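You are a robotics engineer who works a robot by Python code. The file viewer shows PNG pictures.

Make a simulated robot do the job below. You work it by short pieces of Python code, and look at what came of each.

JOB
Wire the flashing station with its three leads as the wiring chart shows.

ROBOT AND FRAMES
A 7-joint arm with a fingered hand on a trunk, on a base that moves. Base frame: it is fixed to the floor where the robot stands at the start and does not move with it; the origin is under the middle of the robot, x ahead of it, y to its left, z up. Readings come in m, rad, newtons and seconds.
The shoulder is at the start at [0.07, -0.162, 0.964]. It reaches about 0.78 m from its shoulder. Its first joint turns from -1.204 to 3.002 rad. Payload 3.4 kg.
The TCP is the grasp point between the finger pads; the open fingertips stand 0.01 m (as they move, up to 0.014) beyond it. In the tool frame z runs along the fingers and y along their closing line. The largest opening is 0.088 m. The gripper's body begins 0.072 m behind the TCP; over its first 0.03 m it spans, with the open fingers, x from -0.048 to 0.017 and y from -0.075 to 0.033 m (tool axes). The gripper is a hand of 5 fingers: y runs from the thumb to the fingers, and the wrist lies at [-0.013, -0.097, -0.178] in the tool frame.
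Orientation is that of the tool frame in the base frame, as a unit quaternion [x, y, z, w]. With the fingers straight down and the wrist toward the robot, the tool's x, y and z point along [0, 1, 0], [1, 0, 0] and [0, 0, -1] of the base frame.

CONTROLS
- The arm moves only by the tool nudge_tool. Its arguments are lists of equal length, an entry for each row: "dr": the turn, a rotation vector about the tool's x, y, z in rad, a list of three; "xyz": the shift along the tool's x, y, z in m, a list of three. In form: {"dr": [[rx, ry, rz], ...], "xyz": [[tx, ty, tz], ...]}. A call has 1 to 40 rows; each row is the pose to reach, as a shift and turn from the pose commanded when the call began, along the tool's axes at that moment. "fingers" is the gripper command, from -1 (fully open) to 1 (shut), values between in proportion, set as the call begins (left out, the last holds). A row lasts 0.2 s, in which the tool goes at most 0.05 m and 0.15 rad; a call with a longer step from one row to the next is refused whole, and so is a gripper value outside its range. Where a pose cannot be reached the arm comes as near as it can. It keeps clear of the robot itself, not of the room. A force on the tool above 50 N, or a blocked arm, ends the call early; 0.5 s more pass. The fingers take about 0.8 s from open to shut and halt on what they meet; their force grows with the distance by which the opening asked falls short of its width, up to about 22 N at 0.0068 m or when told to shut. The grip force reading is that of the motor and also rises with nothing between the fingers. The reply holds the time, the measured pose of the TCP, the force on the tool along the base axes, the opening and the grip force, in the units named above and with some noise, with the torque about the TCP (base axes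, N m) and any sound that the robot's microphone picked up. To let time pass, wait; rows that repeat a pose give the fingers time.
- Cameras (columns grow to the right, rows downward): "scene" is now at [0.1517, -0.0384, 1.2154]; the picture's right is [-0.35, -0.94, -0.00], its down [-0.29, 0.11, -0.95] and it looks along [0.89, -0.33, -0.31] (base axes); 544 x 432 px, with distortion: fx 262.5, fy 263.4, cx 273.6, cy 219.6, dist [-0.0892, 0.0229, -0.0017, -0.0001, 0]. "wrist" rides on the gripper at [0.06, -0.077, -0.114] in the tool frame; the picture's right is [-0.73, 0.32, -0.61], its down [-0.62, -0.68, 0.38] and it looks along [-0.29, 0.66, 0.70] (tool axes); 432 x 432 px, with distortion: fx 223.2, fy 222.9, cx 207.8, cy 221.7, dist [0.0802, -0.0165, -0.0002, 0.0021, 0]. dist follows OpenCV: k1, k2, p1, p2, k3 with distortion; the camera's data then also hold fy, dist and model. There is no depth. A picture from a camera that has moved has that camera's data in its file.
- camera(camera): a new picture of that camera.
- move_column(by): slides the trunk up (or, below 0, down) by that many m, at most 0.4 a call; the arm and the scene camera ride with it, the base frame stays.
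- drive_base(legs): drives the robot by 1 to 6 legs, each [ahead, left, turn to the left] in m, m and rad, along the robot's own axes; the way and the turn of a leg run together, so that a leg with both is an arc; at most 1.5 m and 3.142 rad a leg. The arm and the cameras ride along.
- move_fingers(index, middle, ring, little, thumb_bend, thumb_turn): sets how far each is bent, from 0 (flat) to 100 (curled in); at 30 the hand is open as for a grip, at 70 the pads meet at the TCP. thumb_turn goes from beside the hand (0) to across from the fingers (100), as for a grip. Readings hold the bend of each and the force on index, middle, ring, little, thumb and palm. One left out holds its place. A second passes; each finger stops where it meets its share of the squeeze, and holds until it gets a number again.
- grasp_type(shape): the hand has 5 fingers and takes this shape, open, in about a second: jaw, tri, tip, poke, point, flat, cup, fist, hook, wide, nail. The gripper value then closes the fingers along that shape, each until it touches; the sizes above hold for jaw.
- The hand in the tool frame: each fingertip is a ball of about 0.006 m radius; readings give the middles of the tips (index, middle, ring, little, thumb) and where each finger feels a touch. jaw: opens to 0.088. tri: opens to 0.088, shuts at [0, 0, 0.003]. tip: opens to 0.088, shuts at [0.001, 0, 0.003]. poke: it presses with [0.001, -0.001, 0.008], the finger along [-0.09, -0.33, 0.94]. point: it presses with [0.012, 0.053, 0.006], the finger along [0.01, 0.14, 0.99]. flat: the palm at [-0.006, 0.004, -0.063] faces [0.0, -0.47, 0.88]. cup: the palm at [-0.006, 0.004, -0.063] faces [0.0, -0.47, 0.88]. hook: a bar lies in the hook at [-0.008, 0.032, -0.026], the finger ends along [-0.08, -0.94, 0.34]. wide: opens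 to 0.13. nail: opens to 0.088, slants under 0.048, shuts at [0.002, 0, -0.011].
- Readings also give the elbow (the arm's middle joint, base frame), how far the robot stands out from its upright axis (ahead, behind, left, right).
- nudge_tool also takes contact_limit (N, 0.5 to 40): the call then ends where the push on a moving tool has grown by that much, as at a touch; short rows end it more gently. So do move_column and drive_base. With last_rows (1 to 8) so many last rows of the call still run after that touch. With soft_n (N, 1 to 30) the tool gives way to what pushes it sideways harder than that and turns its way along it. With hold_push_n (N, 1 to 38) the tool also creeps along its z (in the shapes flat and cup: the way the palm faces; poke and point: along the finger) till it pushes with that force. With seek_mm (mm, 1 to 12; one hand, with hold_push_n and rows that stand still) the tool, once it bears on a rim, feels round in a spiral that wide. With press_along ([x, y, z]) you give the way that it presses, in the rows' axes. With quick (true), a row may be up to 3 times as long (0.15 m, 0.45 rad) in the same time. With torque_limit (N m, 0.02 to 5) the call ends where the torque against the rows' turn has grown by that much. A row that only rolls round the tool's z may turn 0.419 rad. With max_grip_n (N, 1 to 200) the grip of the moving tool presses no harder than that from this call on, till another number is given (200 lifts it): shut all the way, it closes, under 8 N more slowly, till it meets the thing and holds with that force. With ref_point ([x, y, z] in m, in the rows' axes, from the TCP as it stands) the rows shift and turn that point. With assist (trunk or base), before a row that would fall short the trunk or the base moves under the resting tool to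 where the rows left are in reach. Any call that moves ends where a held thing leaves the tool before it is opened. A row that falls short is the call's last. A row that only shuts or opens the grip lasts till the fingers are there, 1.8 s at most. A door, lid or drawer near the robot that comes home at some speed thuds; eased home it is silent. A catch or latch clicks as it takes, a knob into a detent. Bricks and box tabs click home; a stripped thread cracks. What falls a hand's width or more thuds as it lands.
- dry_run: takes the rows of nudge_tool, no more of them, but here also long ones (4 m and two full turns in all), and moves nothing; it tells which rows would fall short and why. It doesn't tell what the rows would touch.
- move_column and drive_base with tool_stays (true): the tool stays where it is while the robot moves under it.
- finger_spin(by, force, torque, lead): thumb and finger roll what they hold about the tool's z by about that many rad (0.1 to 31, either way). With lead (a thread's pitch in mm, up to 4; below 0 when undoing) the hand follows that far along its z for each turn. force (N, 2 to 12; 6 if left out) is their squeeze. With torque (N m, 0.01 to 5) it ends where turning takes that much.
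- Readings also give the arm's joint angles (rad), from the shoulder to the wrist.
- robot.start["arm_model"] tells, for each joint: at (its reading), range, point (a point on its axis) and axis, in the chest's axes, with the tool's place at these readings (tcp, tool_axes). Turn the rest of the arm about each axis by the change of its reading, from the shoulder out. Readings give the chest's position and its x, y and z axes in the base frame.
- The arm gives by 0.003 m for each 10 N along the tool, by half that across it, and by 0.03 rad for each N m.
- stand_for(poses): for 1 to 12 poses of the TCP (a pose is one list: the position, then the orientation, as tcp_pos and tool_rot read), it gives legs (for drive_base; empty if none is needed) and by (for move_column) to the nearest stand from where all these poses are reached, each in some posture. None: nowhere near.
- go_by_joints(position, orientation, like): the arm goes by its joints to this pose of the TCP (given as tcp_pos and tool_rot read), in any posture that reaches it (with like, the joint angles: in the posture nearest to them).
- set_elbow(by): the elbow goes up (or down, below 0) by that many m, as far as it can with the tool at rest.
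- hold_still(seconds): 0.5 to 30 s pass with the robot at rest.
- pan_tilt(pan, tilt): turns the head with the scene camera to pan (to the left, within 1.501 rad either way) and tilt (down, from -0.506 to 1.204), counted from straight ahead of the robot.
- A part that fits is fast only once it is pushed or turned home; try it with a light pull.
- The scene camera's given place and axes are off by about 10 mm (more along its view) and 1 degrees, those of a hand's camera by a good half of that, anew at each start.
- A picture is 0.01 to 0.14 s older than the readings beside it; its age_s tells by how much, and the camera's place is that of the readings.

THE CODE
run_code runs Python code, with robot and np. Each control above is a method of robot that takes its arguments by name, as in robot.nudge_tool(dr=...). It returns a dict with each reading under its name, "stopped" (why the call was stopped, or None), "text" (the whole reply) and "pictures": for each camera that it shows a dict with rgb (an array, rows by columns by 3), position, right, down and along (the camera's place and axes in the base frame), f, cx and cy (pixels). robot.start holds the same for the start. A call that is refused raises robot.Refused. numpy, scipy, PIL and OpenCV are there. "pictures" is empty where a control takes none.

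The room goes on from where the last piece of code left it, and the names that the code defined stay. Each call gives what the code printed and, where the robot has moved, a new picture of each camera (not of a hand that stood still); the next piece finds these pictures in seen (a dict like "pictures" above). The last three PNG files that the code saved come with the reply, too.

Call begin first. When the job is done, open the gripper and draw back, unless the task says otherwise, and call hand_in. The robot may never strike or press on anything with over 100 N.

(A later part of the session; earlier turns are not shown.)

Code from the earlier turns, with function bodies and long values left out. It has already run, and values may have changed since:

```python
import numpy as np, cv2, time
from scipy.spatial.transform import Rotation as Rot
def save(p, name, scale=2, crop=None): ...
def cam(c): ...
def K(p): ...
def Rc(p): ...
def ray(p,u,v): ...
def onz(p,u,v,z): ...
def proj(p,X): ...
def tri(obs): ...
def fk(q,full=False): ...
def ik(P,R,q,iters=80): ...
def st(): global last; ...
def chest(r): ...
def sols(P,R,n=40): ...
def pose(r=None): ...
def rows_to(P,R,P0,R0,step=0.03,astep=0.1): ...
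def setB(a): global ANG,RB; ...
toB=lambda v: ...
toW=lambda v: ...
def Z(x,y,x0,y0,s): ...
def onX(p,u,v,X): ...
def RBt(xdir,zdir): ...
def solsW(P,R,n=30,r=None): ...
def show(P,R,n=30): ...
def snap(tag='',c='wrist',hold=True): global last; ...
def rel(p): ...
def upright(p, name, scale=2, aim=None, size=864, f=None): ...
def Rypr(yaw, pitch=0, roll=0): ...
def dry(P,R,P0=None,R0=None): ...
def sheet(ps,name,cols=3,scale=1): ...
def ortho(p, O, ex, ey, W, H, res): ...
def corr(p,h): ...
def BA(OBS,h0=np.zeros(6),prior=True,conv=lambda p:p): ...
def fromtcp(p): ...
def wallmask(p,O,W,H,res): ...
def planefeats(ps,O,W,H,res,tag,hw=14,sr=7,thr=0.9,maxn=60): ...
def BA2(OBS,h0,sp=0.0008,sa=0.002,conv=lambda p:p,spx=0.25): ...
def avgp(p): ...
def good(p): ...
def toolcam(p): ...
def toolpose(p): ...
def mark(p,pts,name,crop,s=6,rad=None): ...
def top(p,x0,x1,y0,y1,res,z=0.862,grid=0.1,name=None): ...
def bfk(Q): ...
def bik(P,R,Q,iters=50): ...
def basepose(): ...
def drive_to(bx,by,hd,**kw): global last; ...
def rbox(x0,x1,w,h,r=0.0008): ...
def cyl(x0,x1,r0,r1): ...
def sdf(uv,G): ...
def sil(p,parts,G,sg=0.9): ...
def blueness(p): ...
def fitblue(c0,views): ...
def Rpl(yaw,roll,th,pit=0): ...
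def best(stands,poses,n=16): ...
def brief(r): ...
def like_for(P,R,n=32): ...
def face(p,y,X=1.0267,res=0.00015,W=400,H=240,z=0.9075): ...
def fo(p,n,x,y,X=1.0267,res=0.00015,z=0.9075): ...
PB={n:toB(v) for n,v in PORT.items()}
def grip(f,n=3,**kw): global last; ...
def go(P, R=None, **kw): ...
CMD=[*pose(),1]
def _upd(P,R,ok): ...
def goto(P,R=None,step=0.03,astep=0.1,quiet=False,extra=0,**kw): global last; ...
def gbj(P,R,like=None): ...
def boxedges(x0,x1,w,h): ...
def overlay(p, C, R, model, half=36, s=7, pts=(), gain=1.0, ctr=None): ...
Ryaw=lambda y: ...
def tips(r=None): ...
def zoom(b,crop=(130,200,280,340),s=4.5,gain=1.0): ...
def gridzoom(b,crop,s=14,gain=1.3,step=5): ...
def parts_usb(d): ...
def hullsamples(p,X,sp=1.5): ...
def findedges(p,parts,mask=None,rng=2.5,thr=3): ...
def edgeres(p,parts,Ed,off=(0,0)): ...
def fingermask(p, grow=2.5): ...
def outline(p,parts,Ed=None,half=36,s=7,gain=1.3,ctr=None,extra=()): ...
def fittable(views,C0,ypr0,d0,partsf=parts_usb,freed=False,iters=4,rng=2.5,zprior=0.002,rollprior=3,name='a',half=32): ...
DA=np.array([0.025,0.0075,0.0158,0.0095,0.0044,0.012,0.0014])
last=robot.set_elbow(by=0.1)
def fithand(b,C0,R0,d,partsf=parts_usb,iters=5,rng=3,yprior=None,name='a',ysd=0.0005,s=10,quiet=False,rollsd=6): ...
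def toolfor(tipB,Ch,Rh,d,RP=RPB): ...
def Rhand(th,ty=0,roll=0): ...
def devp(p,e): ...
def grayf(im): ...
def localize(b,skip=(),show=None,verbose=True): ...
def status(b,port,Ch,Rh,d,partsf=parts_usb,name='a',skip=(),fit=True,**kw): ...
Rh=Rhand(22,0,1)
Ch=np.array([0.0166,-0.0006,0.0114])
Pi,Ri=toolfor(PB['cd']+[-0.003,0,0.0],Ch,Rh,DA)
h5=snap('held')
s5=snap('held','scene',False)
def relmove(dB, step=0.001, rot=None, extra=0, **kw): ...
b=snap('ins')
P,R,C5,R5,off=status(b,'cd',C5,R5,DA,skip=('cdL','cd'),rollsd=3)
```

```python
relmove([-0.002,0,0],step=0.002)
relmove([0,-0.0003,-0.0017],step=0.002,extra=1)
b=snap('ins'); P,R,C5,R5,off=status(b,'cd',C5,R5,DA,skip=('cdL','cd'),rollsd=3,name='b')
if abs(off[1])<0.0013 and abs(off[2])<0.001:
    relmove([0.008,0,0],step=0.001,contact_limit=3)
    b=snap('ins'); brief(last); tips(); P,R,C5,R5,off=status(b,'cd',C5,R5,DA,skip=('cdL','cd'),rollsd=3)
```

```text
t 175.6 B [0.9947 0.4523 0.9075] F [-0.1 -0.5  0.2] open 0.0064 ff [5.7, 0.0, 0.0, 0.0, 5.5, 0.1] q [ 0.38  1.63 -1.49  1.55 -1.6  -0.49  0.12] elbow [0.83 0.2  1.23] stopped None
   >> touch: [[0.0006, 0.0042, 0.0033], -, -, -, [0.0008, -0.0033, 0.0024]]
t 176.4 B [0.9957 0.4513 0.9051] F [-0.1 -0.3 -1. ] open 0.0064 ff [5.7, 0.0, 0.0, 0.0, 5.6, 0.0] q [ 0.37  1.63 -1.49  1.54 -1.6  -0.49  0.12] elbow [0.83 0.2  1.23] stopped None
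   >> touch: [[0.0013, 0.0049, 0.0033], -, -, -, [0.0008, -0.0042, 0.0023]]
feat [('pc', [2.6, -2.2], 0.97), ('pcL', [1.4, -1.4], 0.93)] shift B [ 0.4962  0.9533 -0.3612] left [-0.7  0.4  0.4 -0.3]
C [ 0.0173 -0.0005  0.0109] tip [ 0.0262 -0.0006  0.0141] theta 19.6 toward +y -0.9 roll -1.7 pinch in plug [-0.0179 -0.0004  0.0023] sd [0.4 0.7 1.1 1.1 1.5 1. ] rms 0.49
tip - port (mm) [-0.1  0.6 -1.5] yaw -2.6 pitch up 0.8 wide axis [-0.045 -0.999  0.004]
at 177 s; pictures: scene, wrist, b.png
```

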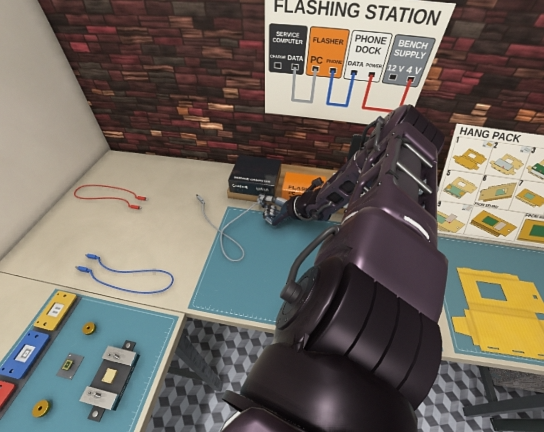

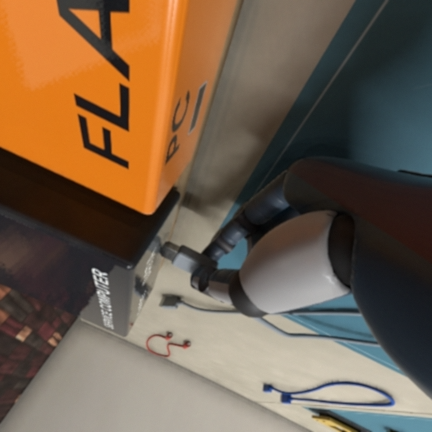

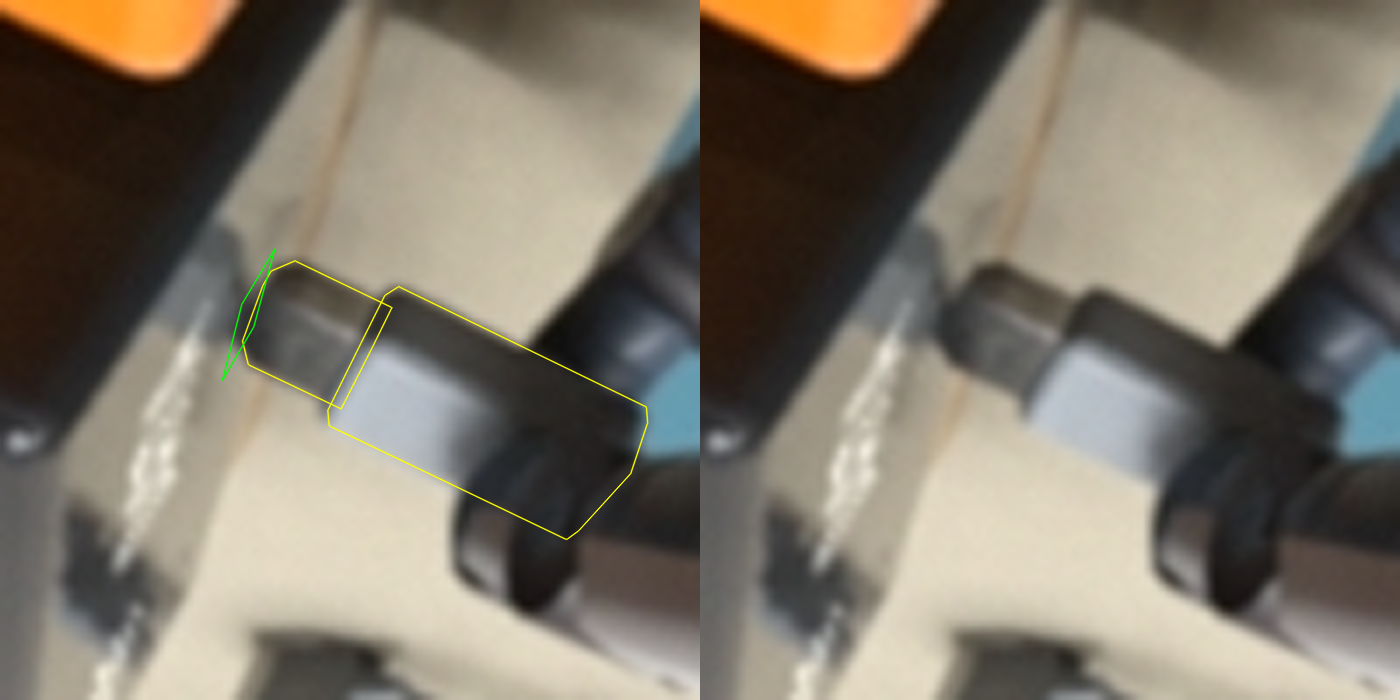

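```python
relmove([-0.0005,-0.0006,0.0011],step=0.002,extra=1)
relmove([0.008,0,0],step=0.001,contact_limit=3.5)
b=snap('ins'); brief(last); tips(); P,R,C5,R5,off=status(b,'cd',C5,R5,DA,skip=('cdL','cd'),rollsd=3)
```

```text
t 177.5 B [0.9951 0.4506 0.907 ] F [-0.2 -1.  -0.1] open 0.0064 ff [5.8, 0.0, 0.1, 0.1, 5.6, 0.1] q [ 0.37  1.63 -1.49  1.55 -1.6  -0.49  0.12] elbow [0.83 0.2  1.23] stopped None
   >> touch: [[0.0007, 0.0036, 0.0024], -, -, -, [0.0011, -0.0048, 0.0017]]
t 179.5 B [0.9982 0.4496 0.9067] F [-2.9  0.5  0.3] open 0.0064 ff [5.8, 0.0, 0.0, 0.1, 5.6, 0.0] q [ 0.37  1.63 -1.49  1.53 -1.63 -0.49  0.15] elbow [0.83 0.2  1.23] stopped stopped in row 8: the force on the tool changed by as much as was asked; the commanded pose now lies on the row's line, as far along as the tool got
   >> touch: [[0.0008, 0.0035, 0.0027], -, -, -, [0.0, -0.0038, 0.0017]]
   >> stopped in row 8: the force on the tool changed by as much as was asked; the commanded pose now lies on the row's line, as far along as the tool got
t 180.0 B [0.9982 0.4498 0.9067] F [-2.4  0.8 -0.2] open 0.0064 ff [5.8, 0.0, 0.0, 0.0, 5.6, 0.0] q [ 0.37  1.63 -1.49  1.53 -1.63 -0.49  0.15] elbow [0.83 0.2  1.23] stopped None
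   >> touch: [[0.0006, 0.0041, 0.003], -, -, -, [0.0001, -0.0038, 0.0014]]
   tips [0.0017, 0.0076, 0.0033] [0.0, -0.0079, 0.0017] gf 7.1 bend [69.0, 100.0, 100.0, 100.0, 68.0, 100.0]
feat [('pc', [0.8, -1.2], 0.97), ('pcL', [-0.8, -0.4], 0.9)] shift B [ 0.025   0.533  -0.5283] left [-0.9  0.3  0.5 -0.3]
C [ 0.016  -0.0005  0.011 ] tip [ 0.0249 -0.0005  0.0146] theta 21.8 toward +y -0.3 roll -1.6 pinch in plug [-0.0173 -0.0003  0.0023] sd [0.3 0.6 0.9 1.1 1.3 0.9] rms 0.37
tip - port (mm) [ 1.   0.4 -0.6] yaw -0.4 pitch up 0.3 wide axis [-0.006 -1.     0.004]
at 180 s; pictures: scene, wrist, a.png
```

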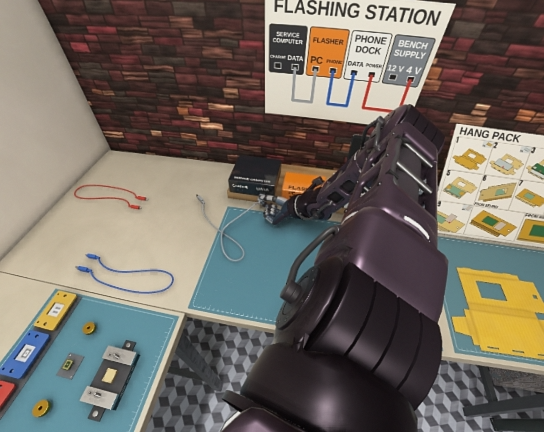

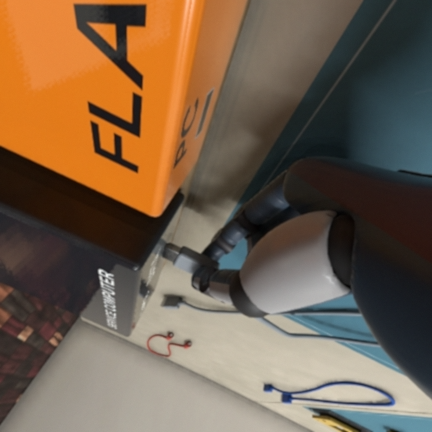

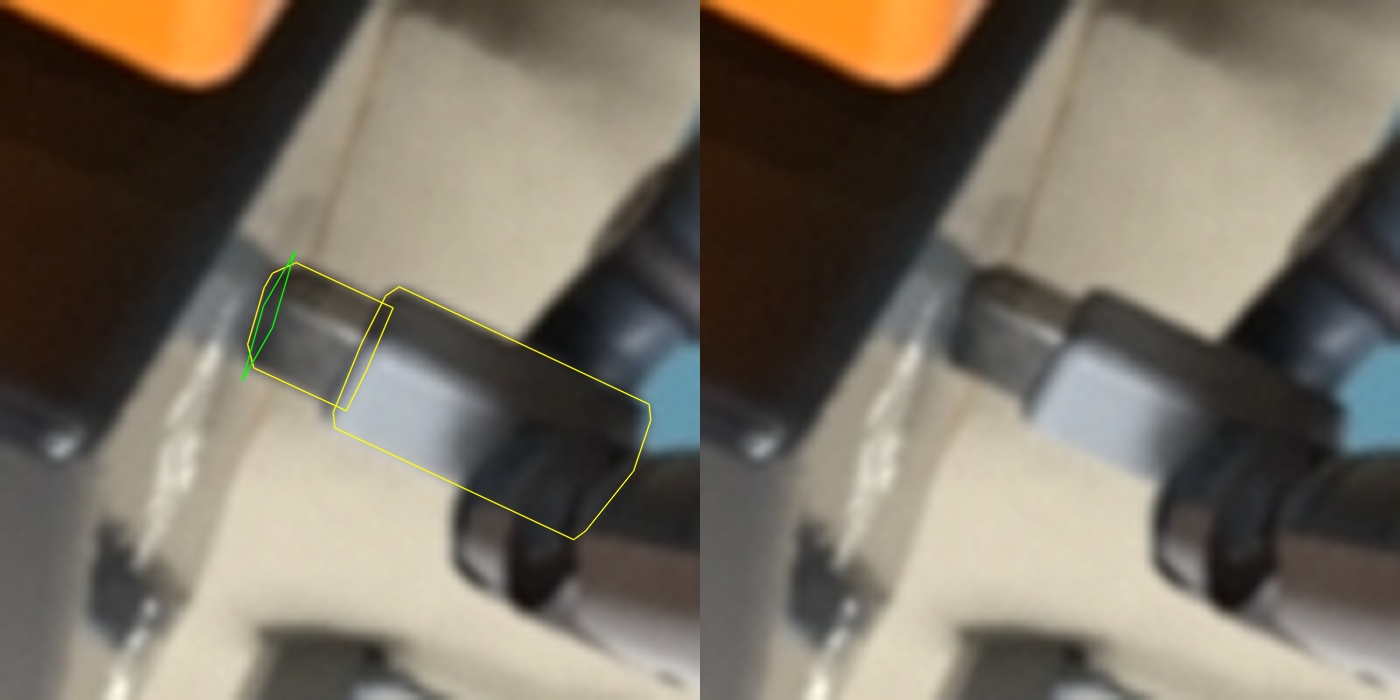

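```python
relmove([0.0,0.0009,0.0003],step=0.002,extra=2)
relmove([0.005,0,0],step=0.001,contact_limit=3.5)
b=snap('ins'); brief(last); tips(); P,R,C5,R5,off=status(b,'cd',C5,R5,DA,skip=('cdL','cd'),rollsd=3)
```

```text
t 180.7 B [0.998  0.4499 0.9059] F [-2.5  0.6 -0.5] open 0.0064 ff [5.8, 0.1, 0.0, 0.0, 5.6, 0.0] q [ 0.37  1.63 -1.48  1.53 -1.63 -0.49  0.15] elbow [0.83 0.2  1.23] stopped None
   >> touch: [[0.0014, 0.0038, 0.0033], -, -, -, [0.0, -0.0038, 0.0012]]
t 182.2 B [1.0027 0.4493 0.9066] F [-3.5  0.2 -1.1] open 0.0062 ff [3.8, 0.0, 0.0, 0.0, 3.6, 0.0] q [ 0.37  1.62 -1.48  1.51 -1.66 -0.49  0.19] elbow [0.83 0.2  1.23] stopped None
   >> touch: [[0.0025, 0.0048, 0.002], -, -, -, [0.0009, -0.0043, 0.001]]
t 182.8 B [1.0028 0.4493 0.9065] F [-3.4  0.8 -0.9] open 0.0062 ff [4.0, 0.0, 0.0, 0.0, 3.7, 0.0] q [ 0.37  1.62 -1.48  1.51 -1.67 -0.49  0.19] elbow [0.83 0.2  1.23] stopped None
   >> touch: [[0.0018, 0.0052, 0.0022], -, -, -, [0.0006, -0.0031, 0.001]]
   tips [0.0026, 0.0056, 0.0017] [-0.0004, -0.0051, 0.0017] gf 7.0 bend [71.0, 100.0, 100.0, 100.0, 68.0, 100.0]
feat [('pc', [2.0, -0.2], 0.93), ('pcL', [0.4, 0.2], 0.81)] shift B [ 0.2809  0.3141 -0.3027] left [-1.1  0.1  0.5 -0.1]
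C [ 0.0166 -0.0025  0.0064] tip [ 0.0258 -0.0045  0.0077] theta 8.1 toward +y -12.1 roll -6.2 pinch in plug [-0.0162  0.0004  0.0026] sd [0.5 1.  1.6 1.3 2.2 1.1] rms 0.75
tip - port (mm) [ 3.9 -6.9  4.2] yaw -14.3 pitch up 11.7 wide axis [-0.264 -0.961  0.084]
at 183 s; pictures: scene, wrist, a.png
```

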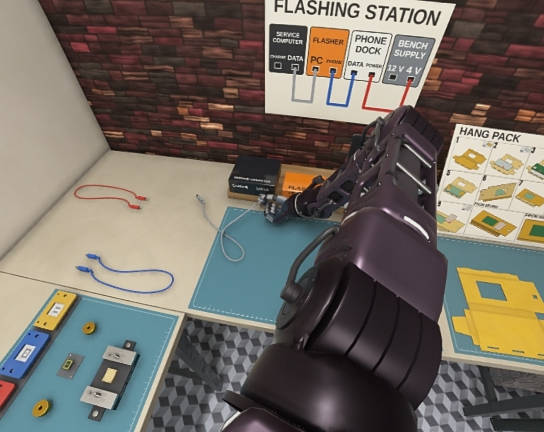

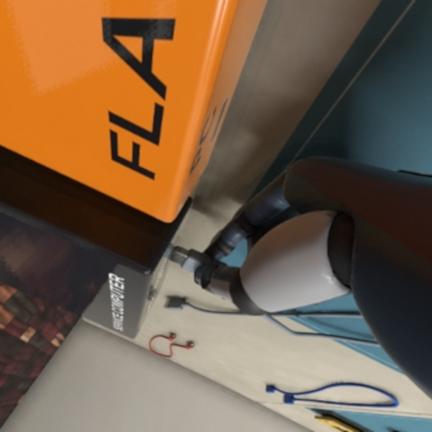

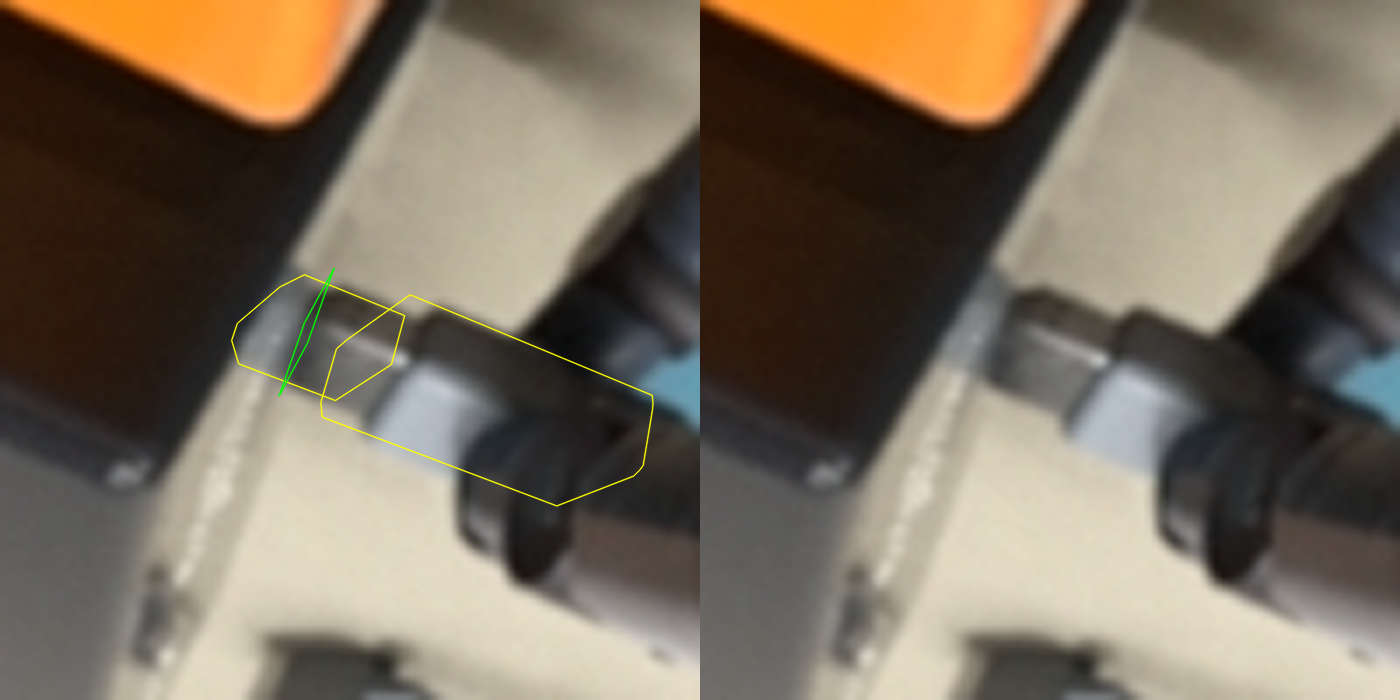

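```python
Ch=np.array([0.0166,-0.0006,0.0114])-0.0045*Rh[:,0]
P,R,C5,R5,off=status(b,'cd',Ch,Rh,DA,skip=('cdL','cd'),rollsd=3,rng=2)
s6=snap('ins','scene',False); save(s6,'b',12,(240,175,300,225))
```

```text
feat [('pc', [2.0, -0.2], 0.93), ('pcL', [0.4, 0.2], 0.81)] shift B [ 0.2809  0.3141 -0.3027] left [-1.1  0.1  0.5 -0.1]
C [ 0.0118 -0.0005  0.0082] tip [ 0.0206 -0.0009  0.0119] theta 22.5 toward +y -2.8 roll -2.5 pinch in plug [-0.0124 -0.0002  0.0019] sd [0.3 0.5 0.8 1.2 1.3 1. ] rms 0.44
tip - port (mm) [ 0.6 -1.   0.8] yaw 0.3 pitch up 2.8 wide axis [ 0.004 -1.     0.02 ]
at 183 s; pictures: a.png, b.png
```

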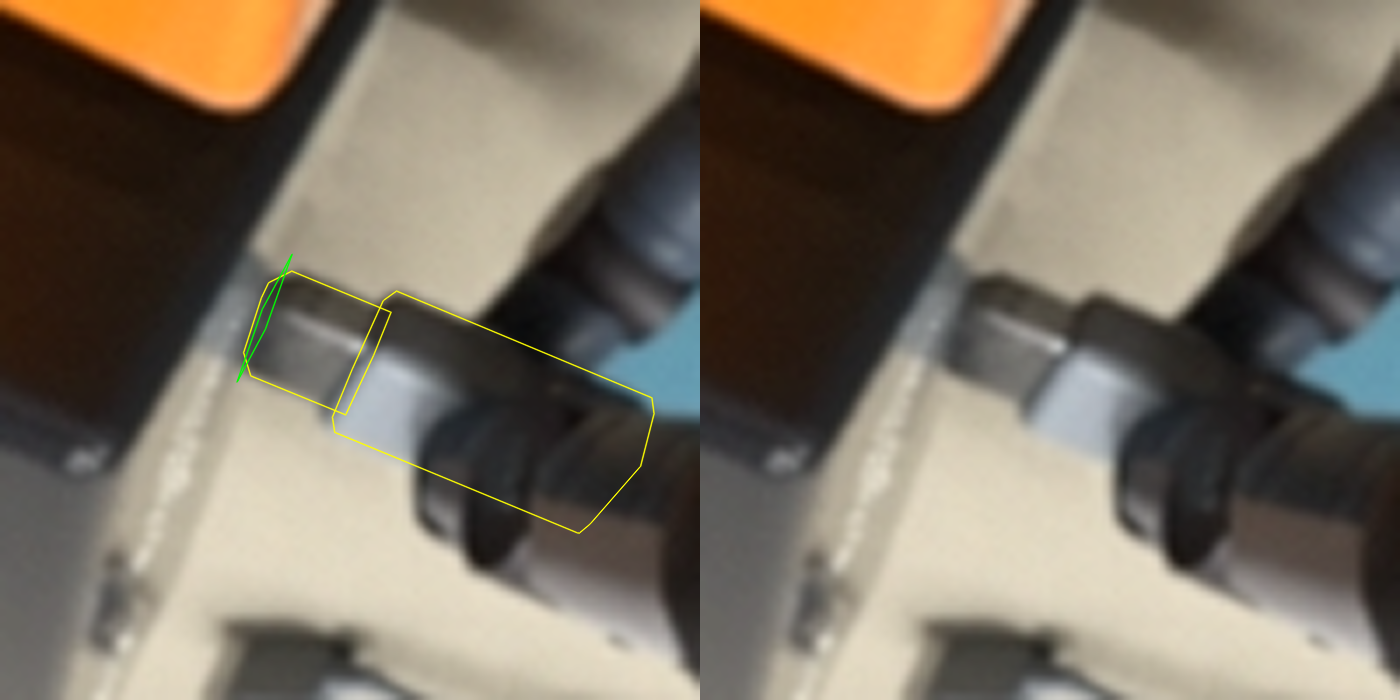

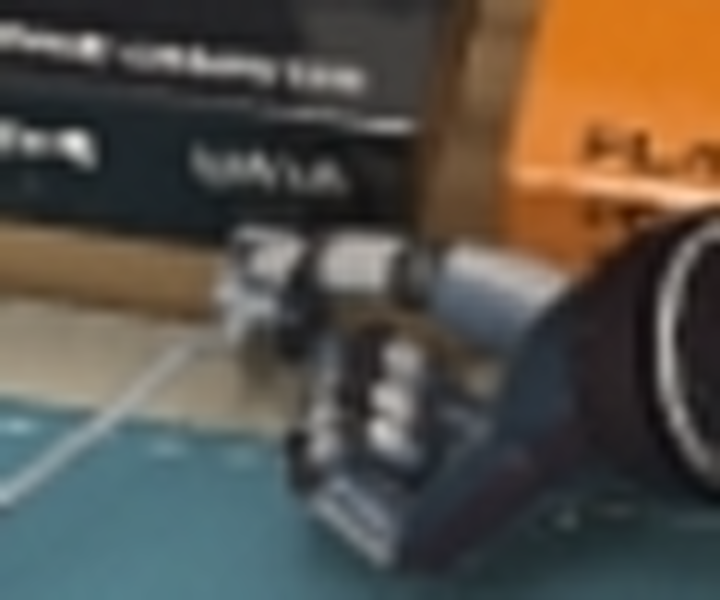

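```python
import io,contextlib
def quiet(f,*a,**k):
    with contextlib.redirect_stdout(io.StringIO()): return f(*a,**k)
def meas(port,d,partsf=parts_usb,skip=(),name=None,**kw):
    global Ch,Rh
    b=snap('ins'); P,R,Ch,Rh,off=quiet(status,b,port,Ch,Rh,d,partsf,name=name,skip=skip,rollsd=3,rng=2,**kw)
    RP=toB((R@Rh).T).T; a=RP[:,0]
    print(f"  off {np.round(off*1000,1)} yaw {np.degrees(np.arctan2(a[1],a[0])):.1f} pitch {np.degrees(np.arcsin(a[2])):.1f} Ch {np.round(Ch*1000,1)} tcp {np.round((toB(P)-PB[port])*1000,1)} F {np.round(toB(last['mean force']),1)} ff {last['finger forces'][0]},{last['finger forces'][4]}")
    return off,b
Ch,Rh=C5,R5
relmove([-0.005,0,0],step=0.002)
grip(1.0,4,max_grip_n=9)
off,b=meas('cd',DA,skip=('cd','cdL'),name='a')
```

```text
t 183.8 B [0.9991 0.4495 0.9083] F [ 0.3 -0.1 -0.3] open 0.0062 ff [4.0, 0.0, 0.1, 0.1, 3.9, 0.0] q [ 0.37  1.63 -1.48  1.53 -1.63 -0.49  0.15] elbow [0.83 0.19 1.23] stopped None
   >> touch: [[0.0019, 0.0036, 0.0012], -, -, -, [0.0005, -0.0042, 0.0005]]
t 184.7 B [0.9984 0.4487 0.9085] F [ 0.  -0.4 -0.3] open 0.0049 ff [6.1, 0.0, 0.0, 0.1, 6.0, 0.0] q [ 0.37  1.63 -1.48  1.53 -1.63 -0.49  0.15] elbow [0.83 0.2  1.23] stopped None
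   >> touch: [[0.0017, 0.0049, 0.0017], -, -, -, [0.0011, -0.0027, 0.0021]]
  off [-1.8 -0.8  0.8] yaw -0.1 pitch 0.9 Ch [13.2 -0.2  8.9] tcp [-26.9  -4.1   0.3] F [-0.3 -0.3 -0.3] ff 6.1,6.0
at 185 s; pictures: scene, wrist, a.png
```

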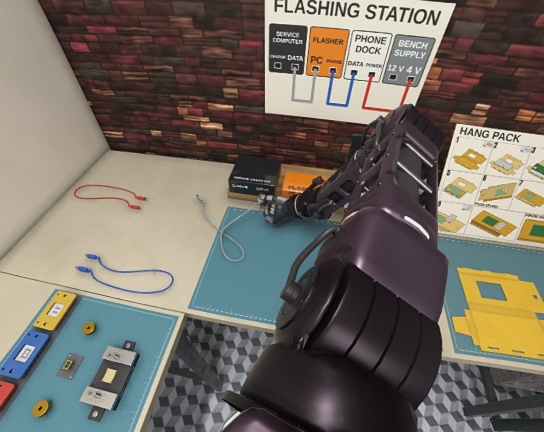

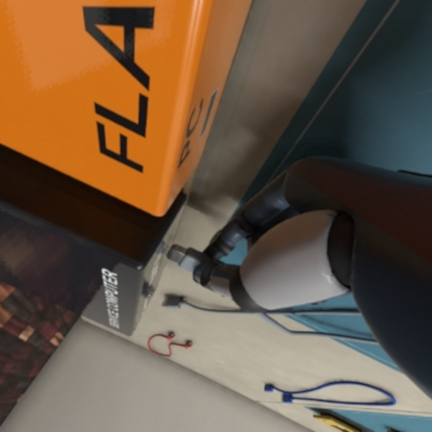

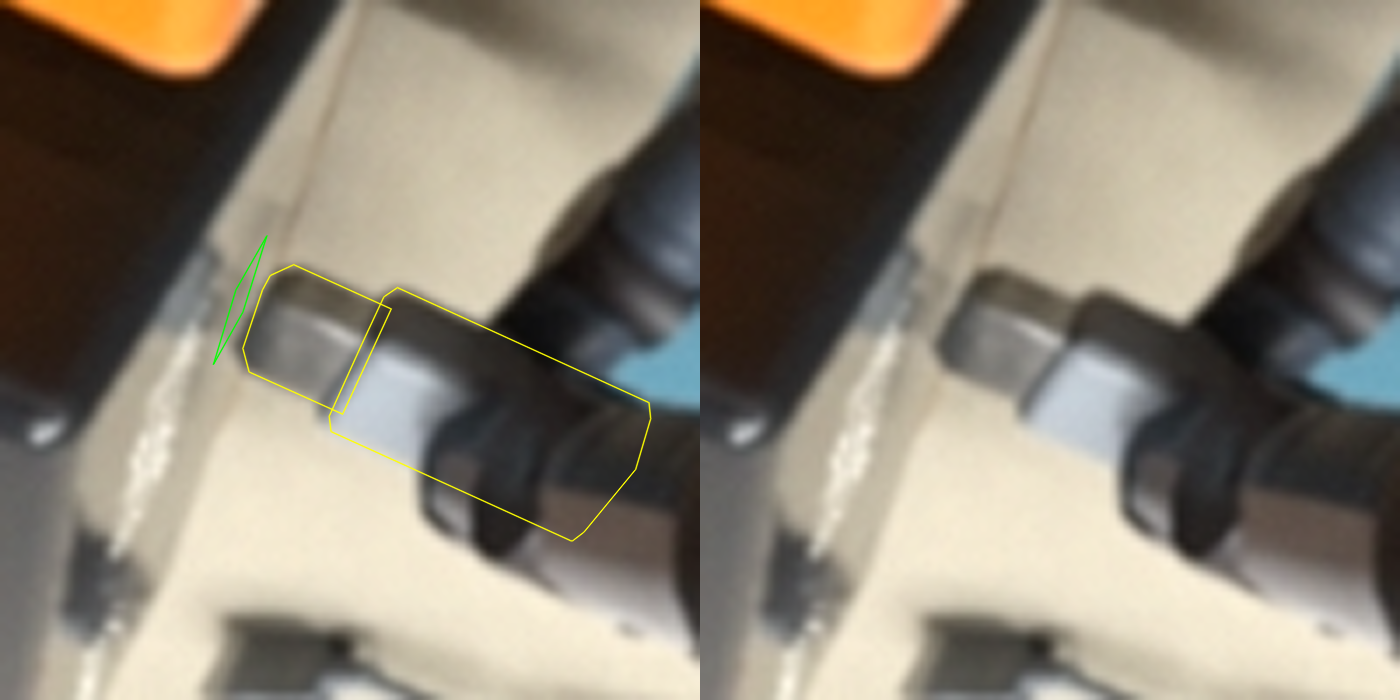

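```python
def align(port,d,tgt,partsf=parts_usb,skip=(),tol=0.0005,n=3,**kw):
    for k in range(n):
        off,b=meas(port,d,partsf,skip,**kw); e=np.array(tgt)-off
        if max(abs(e[1]),abs(e[2]))<tol and abs(e[0])<0.001: break
        if np.abs(e).max()>0.012: raise RuntimeError('far')
        if k<n-1: relmove(e*0.9,step=0.003,extra=1,quiet=True)
    return off
def tap(port,d,dy,dz,partsf=parts_usb,skip=(),lim=1.8,depth=0.007,**kw):
    print('tap',dy,dz)
    quiet(align,port,d,[-0.002,dy/1000,dz/1000],partsf,skip,n=4,**kw)
    relmove([depth,0,0],step=0.0007,contact_limit=lim,quiet=True)
    off,b=meas(port,d,partsf,skip,name='a',**kw)
    return off
for dy,dz in [(1.5,-0.9),(-1.5,0.9),(1.2,0.4),(-1.2,-0.4),(2.7,-1.2),(0,0)]:
    off=tap('cd',DA,dy,dz,skip=('cd','cdL'))
    if off[0]>0.0025: break
    relmove([-0.0035,0,0],step=0.002,quiet=True)
```

```text
tap 1.5 -0.9
  off [ 1.   1.4 -0.9] yaw -0.7 pitch 1.9 Ch [12.7  0.2  8.7] tcp [-23.5  -1.8  -1.1] F [-1.4  0.1 -0.5] ff 6.6,6.4
tap -1.5 0.9
  off [ 0.7 -0.1 -0.9] yaw -0.2 pitch 0.4 Ch [12.1  0.7  8.9] tcp [-23.3  -3.8  -0.4] F [-1.6  0.3 -0.5] ff 6.6,6.3
tap 1.2 0.4
  off [ 1.   2.  -2.2] yaw 1.2 pitch -0.7 Ch [12.   0.6  9.5] tcp [-23.1  -2.4  -1.6] F [-1.3  0.1 -0.8] ff 7.2,6.6
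tap -1.2 -0.4
Traceback (most recent call last):
  File "code59", line 16, in <module>
    off=tap('cd',DA,dy,dz,skip=('cd','cdL'))
  File "code59", line 11, in tap
    quiet(align,port,d,[-0.002,dy/1000,dz/1000],partsf,skip,n=4,**kw)
    ~~~~~^^^^^^^^^^^^^^^^^^^^^^^^^^^^^^^^^^^^^^^^^^^^^^^^^^^^^^^^^^^^
  File "code58", line 5, in quiet
    with contextlib.redirect_stdout(io.StringIO()): return f(*a,**k)
                                                           ~^^^^^^^^
  File "code59", line 6, in align
    if np.abs(e).max()>0.012: raise RuntimeError('far')
                              ^^^^^^^^^^^^^^^^^^^^^^^^^
RuntimeError: far
at 208 s; pictures: scene, wrist, a.png
```

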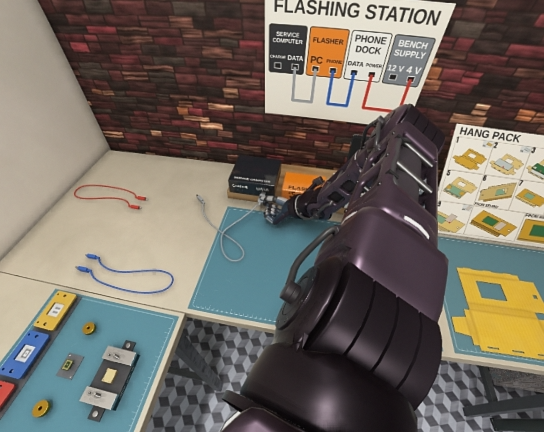

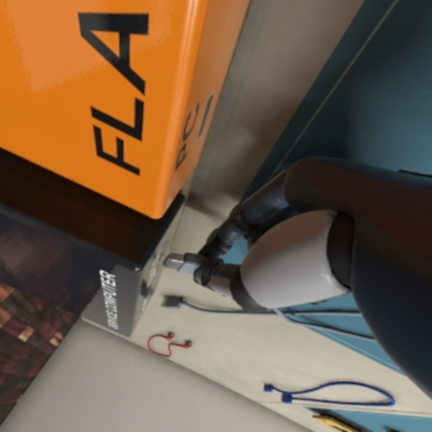

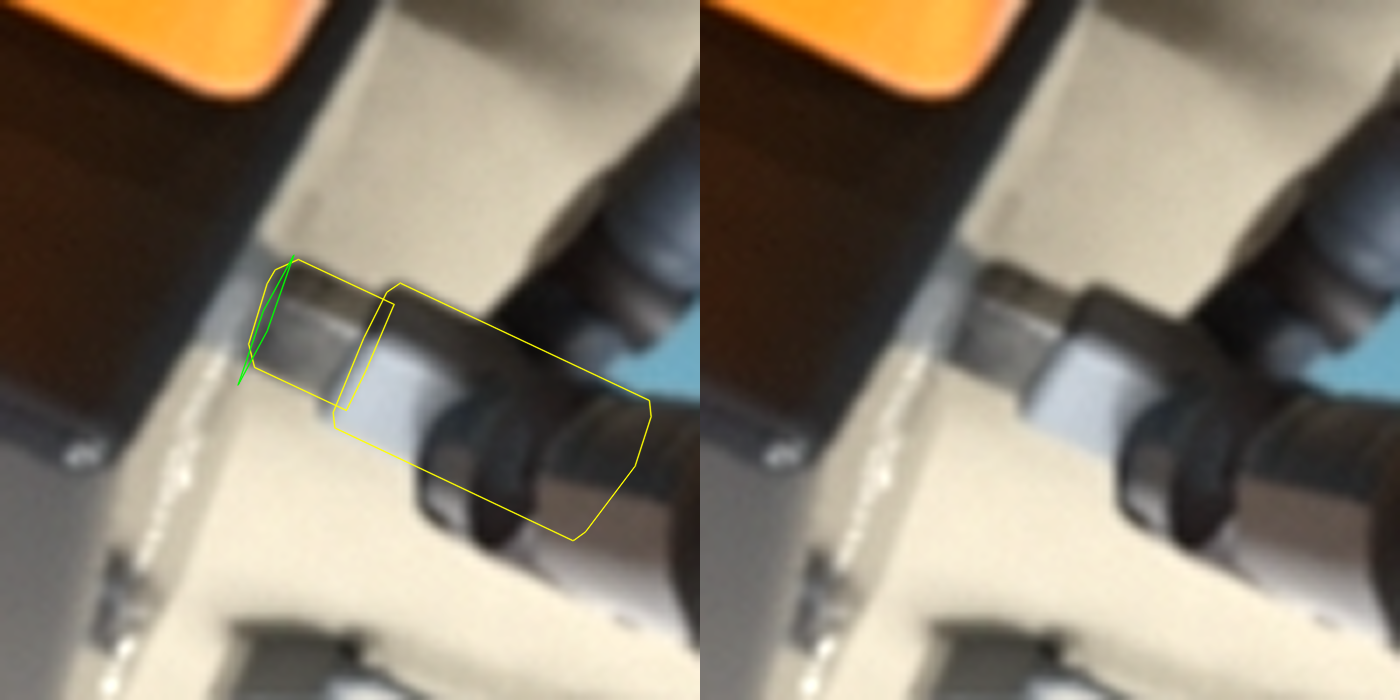

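```python
b=snap('ins'); brief(last); tips()
Ch=np.array([0.012,-0.003,0.009]); Rh=Rhand(22,-12,0)
P,R,Ch,Rh,off=status(b,'cd',Ch,Rh,DA,skip=('cdL','cd'),rollsd=3,rng=3)
```

```text
t 208.5 B [0.9978 0.4484 0.9067] F [-0.   0.  -0.2] open 0.0031 ff [7.0, 0.0, 0.1, 0.1, 7.0, 0.0] q [ 0.36  1.63 -1.48  1.53 -1.62 -0.5   0.15] elbow [0.83 0.2  1.23] stopped None
   >> touch: [[0.0027, 0.0034, 0.0027], -, -, -, [0.0013, -0.0029, 0.0023]]
   tips [0.0032, 0.0043, 0.0019] [0.0008, -0.0057, 0.0026] gf 8.8 bend [71.0, 100.0, 100.0, 100.0, 71.0, 100.0]
feat [('pc', [1.2, 0.4], 0.97), ('pcL', [-0.2, 0.8], 0.91)] shift B [ 0.2202  0.1349 -0.41  ] left [-0.9  0.1  0.4 -0.1]
C [ 0.0122 -0.0038  0.0093] tip [ 0.0204 -0.0059  0.0135] theta 26.9 toward +y -13.2 roll -3.1 pinch in plug [-0.0126 -0.0003  0.0017] sd [0.4 0.6 1.1 1.4 1.4 1.1] rms 0.62
tip - port (mm) [-3.3 -0.2  5.5] yaw 4.4 pitch up 13.3 wide axis [ 0.07  -0.997  0.03 ]
at 209 s; pictures: scene, wrist, a.png
```

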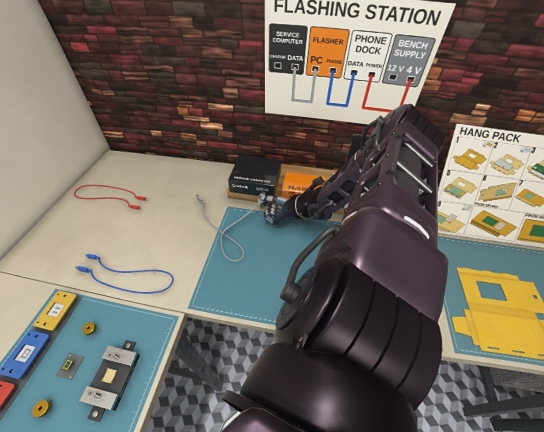

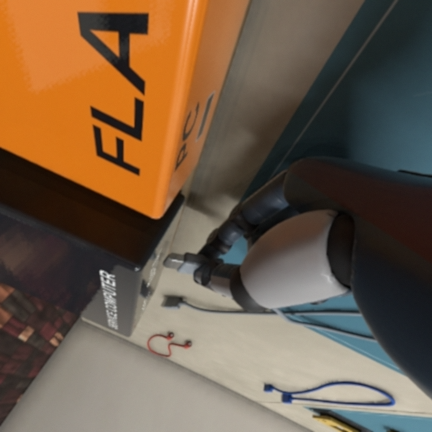

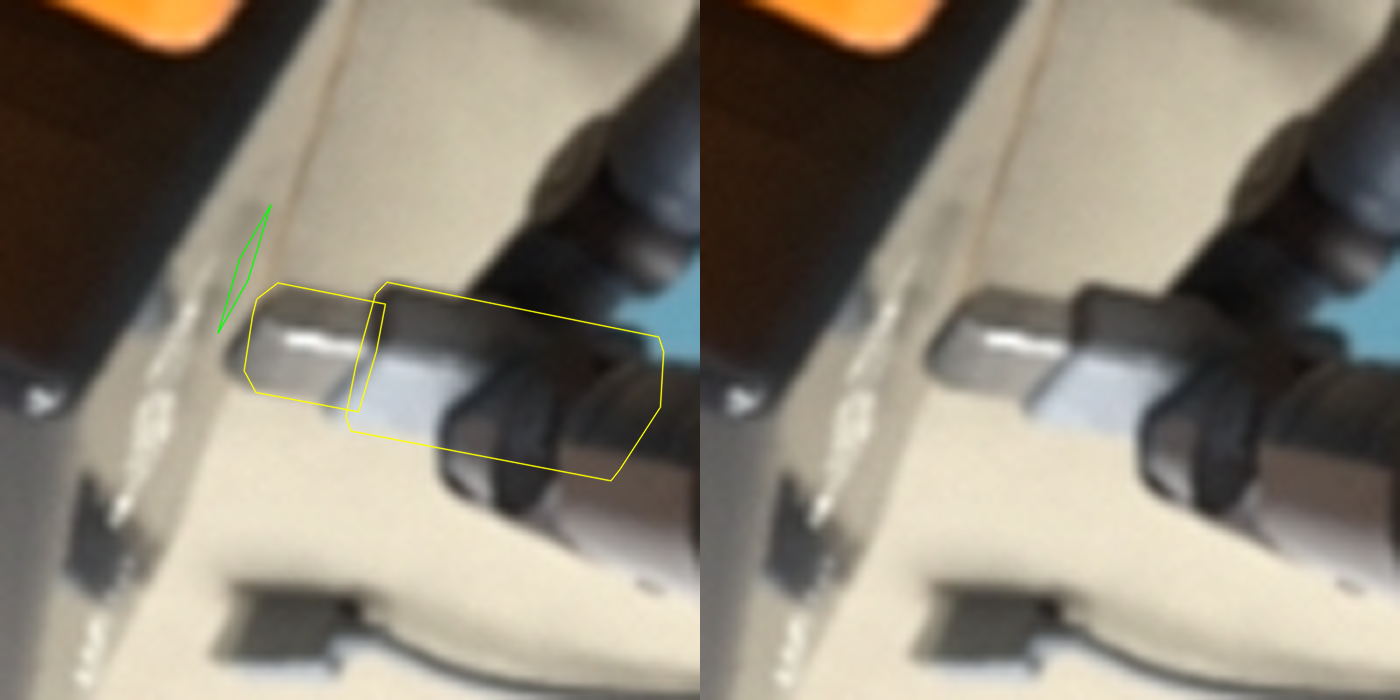

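```python
relmove([-0.03,0,0.005],step=0.006)
grip(1.0,4,max_grip_n=7)
go([0.90,0.47,0.96],CMD[1],step=0.015)
print(dry(toW([0.88,0.52,0.95]),Rpl(35,0,25)))
b=snap('held'); tips(); Ch,Rh=fithand(b,np.array([0.012,-0.002,0.009]),Rhand(22,-6,0),DA,rollsd=3)
```

```text
t 210.3 B [0.9682 0.4486 0.9112] F [ 0.2 -0.1  0.4] open 0.0031 ff [6.8, 0.1, 0.0, 0.0, 6.8, 0.0] q [ 0.35  1.67 -1.49  1.69 -1.42 -0.52 -0.08] elbow [0.83 0.19 1.25] stopped None
   >> touch: [[0.0009, 0.0042, 0.0015], -, -, -, [0.0027, -0.0026, 0.0025]]
t 211.5 B [0.9683 0.4488 0.9113] F [-0.2 -0.1  0.2] open 0.0041 ff [5.4, 0.1, 0.1, 0.0, 5.4, 0.1] q [ 0.35  1.67 -1.49  1.69 -1.42 -0.52 -0.08] elbow [0.83 0.19 1.25] stopped None
   >> touch: [[0.0012, 0.0036, 0.0033], -, -, -, [0.0005, -0.0044, 0.0018]]
t 213.2 B [0.8998 0.4708 0.9619] F [-0.1 -0.1 -0.5] open 0.0046 ff [5.5, 0.1, 0.0, 0.0, 5.2, 0.1] q [ 0.33  1.81 -1.42  2.08 -0.95 -0.57 -0.58] elbow [0.82 0.18 1.28] stopped None
   >> touch: [[0.0004, 0.004, 0.0016], -, -, -, [-0.0003, -0.0045, 0.0018]]
every row is in reach
fingertips at the last pose, as now bent (base frame): [[0.995, -0.242, 0.946], [0.968, -0.231, 0.989], [0.952, -0.227, 0.988], [0.943, -0.223, 0.988], [0.996, -0.232, 0.947]]
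   tips [0.0012, 0.0054, 0.0022] [0.0002, -0.0052, 0.0013] gf 6.6 bend [71.0, 100.0, 100.0, 100.0, 69.0, 100.0]
C [ 0.012  -0.0018  0.0085] tip [ 0.0208 -0.0026  0.0121] theta 22.1 toward +y -5.1 roll -0.6 pinch in plug [-0.0132 -0.0007  0.002 ] sd [0.6 1.  1.5 1.4 1.5 1.2] rms 0.65
at 214 s; pictures: scene, wrist, a.png
```

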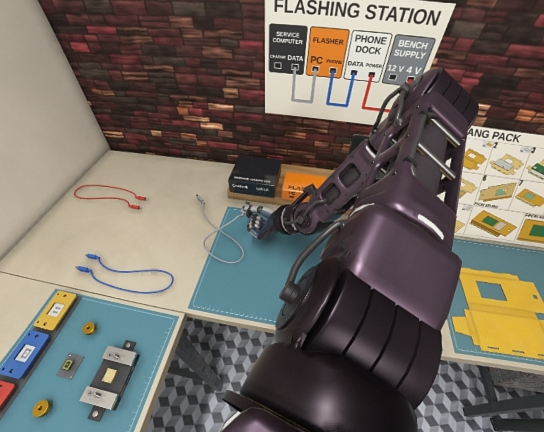

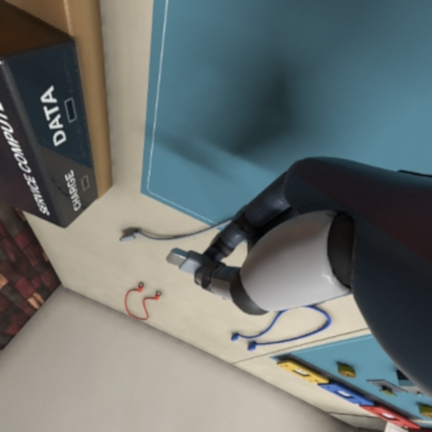

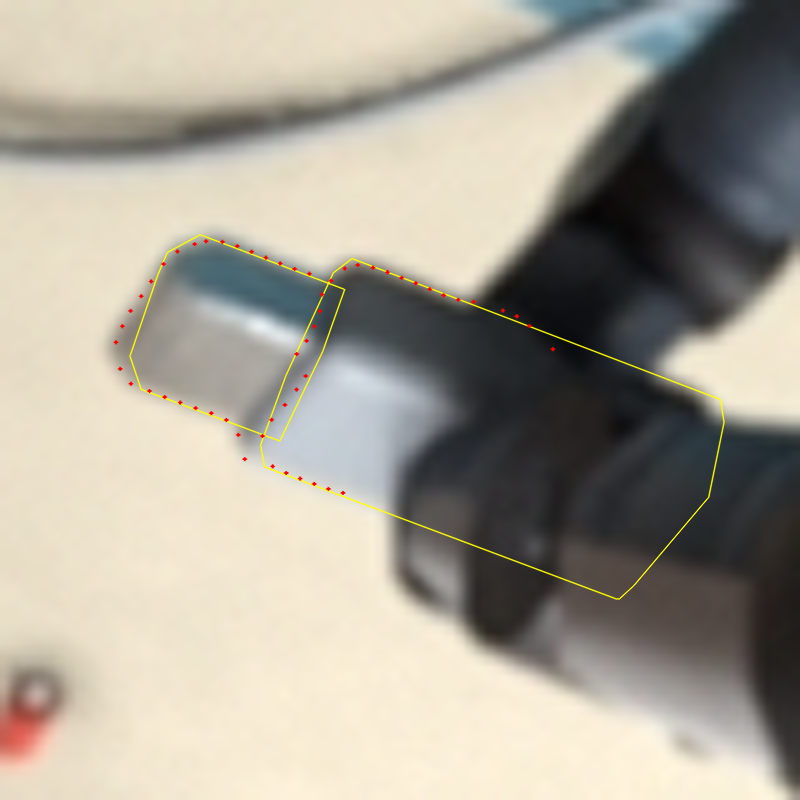

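```python
Rd=Rpl(40,0,20)
print(like_for([0.90,0.42,0.875],Rd))
go([0.90,0.44,0.96],Rpl(25,45,20),step=0.015,astep=0.08)
go([0.90,0.42,0.94],Rd,step=0.015,astep=0.08)
go([0.90,0.42,0.885],Rd,step=0.01)
b=snap('held'); tips(); Ch,Rh=fithand(b,Ch,Rhand(18,-4,0),DA,rollsd=5)
```

```text
(np.float64(0.08441200000504345), array([ 0.6391, -0.317 ,  1.3329,  1.9834, -0.8934, -1.0847,  0.8131]))
t 216.7 B [0.9009 0.4407 0.9585] F [-0.2  0.2  0.1] open 0.0029 ff [5.2, 0.1, 0.1, 0.0, 5.1, 0.1] q [-0.55  2.33 -0.74  2.08 -0.4  -0.14 -1.16] elbow [0.8  0.33 1.4 ] stopped None
   >> touch: [[0.0015, 0.0044, 0.0026], -, -, -, [0.0019, -0.0041, 0.0022]]
t 219.4 B [0.8991 0.4209 0.9398] F [ 0.   0.6 -0.3] open 0.0031 ff [5.3, 0.0, 0.0, 0.0, 5.3, 0.0] q [-0.95  2.57 -0.37  2.15  0.97 -0.76 -2.52] elbow [0.77 0.45 1.36] stopped None
   >> touch: [[0.0011, 0.0045, 0.0018], -, -, -, [0.0006, -0.0042, 0.0019]]
t 221.0 B [0.9014 0.4197 0.8848] F [ 0.2  0.2 -0.1] open 0.0031 ff [5.3, 0.0, 0.1, 0.0, 5.3, 0.1] q [-1.13  2.34 -0.14  2.03  0.92 -0.96 -2.59] elbow [0.81 0.41 1.31] stopped None
   >> touch: [[0.0009, 0.0037, 0.0025], -, -, -, [0.001, -0.0039, 0.0017]]
   tips [0.0012, 0.0054, 0.0022] [0.0005, -0.0051, 0.0019] gf 7.2 bend [71.0, 100.0, 100.0, 100.0, 71.0, 100.0]
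C [ 0.0133 -0.0005  0.008 ] tip [ 0.0225 -0.0008  0.0103] theta 14.1 toward +y -1.7 roll 3.9 pinch in plug [-0.0135 -0.0001  0.0027] sd [0.3 0.5 0.8 1.2 1.6 1.3] rms 0.51
at 222 s; pictures: scene, wrist, a.png
```

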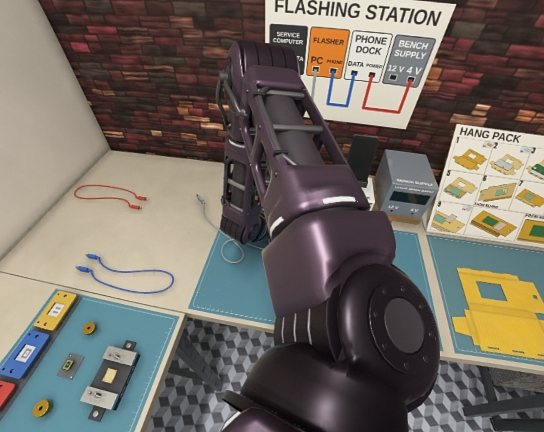

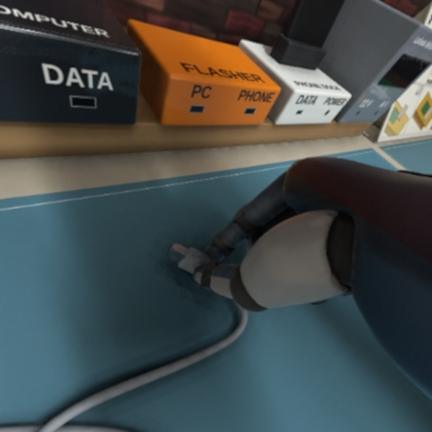

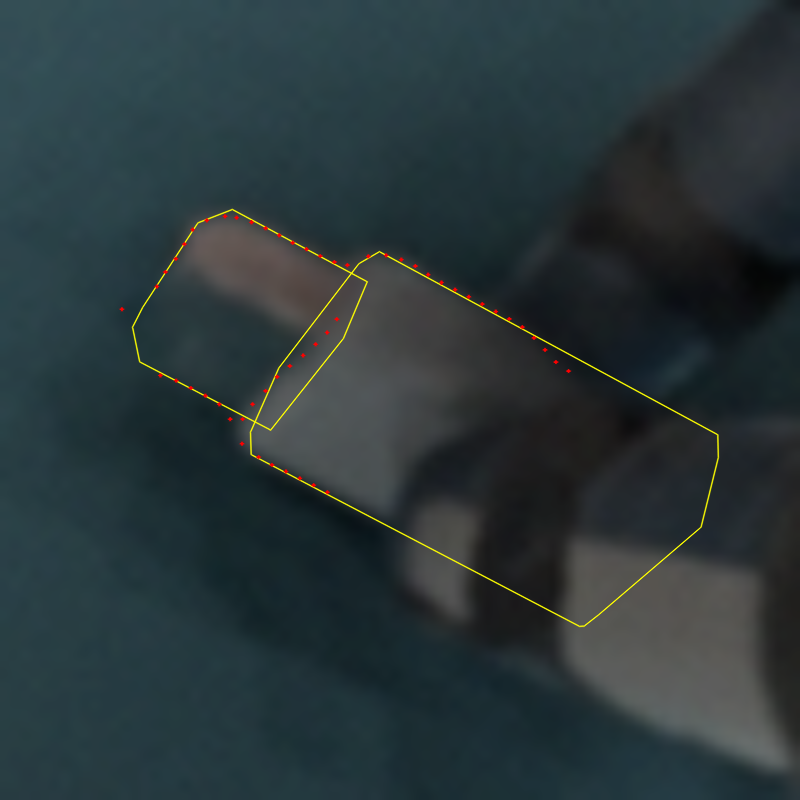

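```python
Rd=Rpl(40,0,15)
go([0.905,0.42,0.879],Rd,step=0.005)
go([0.905,0.42,0.868],Rd,step=0.0008,contact_limit=1.5)
b=snap('put'); brief(last)
```

```text
t 222.5 B [0.9043 0.4217 0.8782] F [ 0.9 -0.1 -0.1] open 0.0026 ff [4.8, 0.1, 0.1, 0.1, 4.9, 0.1] q [-1.14  2.37 -0.15  1.96  1.04 -0.87 -2.74] elbow [0.81 0.42 1.31] stopped None
   >> touch: [[0.0007, 0.0048, 0.0024], -, -, -, [0.0004, -0.0022, 0.0018]]
t 225.2 B [0.905  0.4202 0.8734] F [0.4 0.2 0.9] open 0.0005 ff [6.5, 0.1, 0.1, 0.1, 6.4, 0.0] q [-1.17  2.29 -0.07  1.94  1.02 -0.94 -2.78] elbow [0.82 0.4  1.3 ] stopped stopped in row 11: the force on the tool changed by as much as was asked; the commanded pose now lies on the row's line, as far along as the tool got
   >> touch: [[0.0027, 0.0047, 0.0025], -, -, -, [0.0015, -0.0028, 0.0019]]
   >> stopped in row 11: the force on the tool changed by as much as was asked; the commanded pose now lies on the row's line, as far along as the tool got
t 225.8 B [0.9053 0.4201 0.8734] F [-0.2  0.5  1. ] open 0.0006 ff [6.1, 0.0, 0.0, 0.0, 6.6, 0.1] q [-1.17  2.25 -0.04  1.93  1.01 -0.98 -2.81] elbow [0.82 0.39 1.29] stopped None
   >> touch: [[0.0014, 0.0058, 0.0024], -, -, -, [0.0011, -0.0028, 0.0015]]
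at 226 s; pictures: scene, wrist
```

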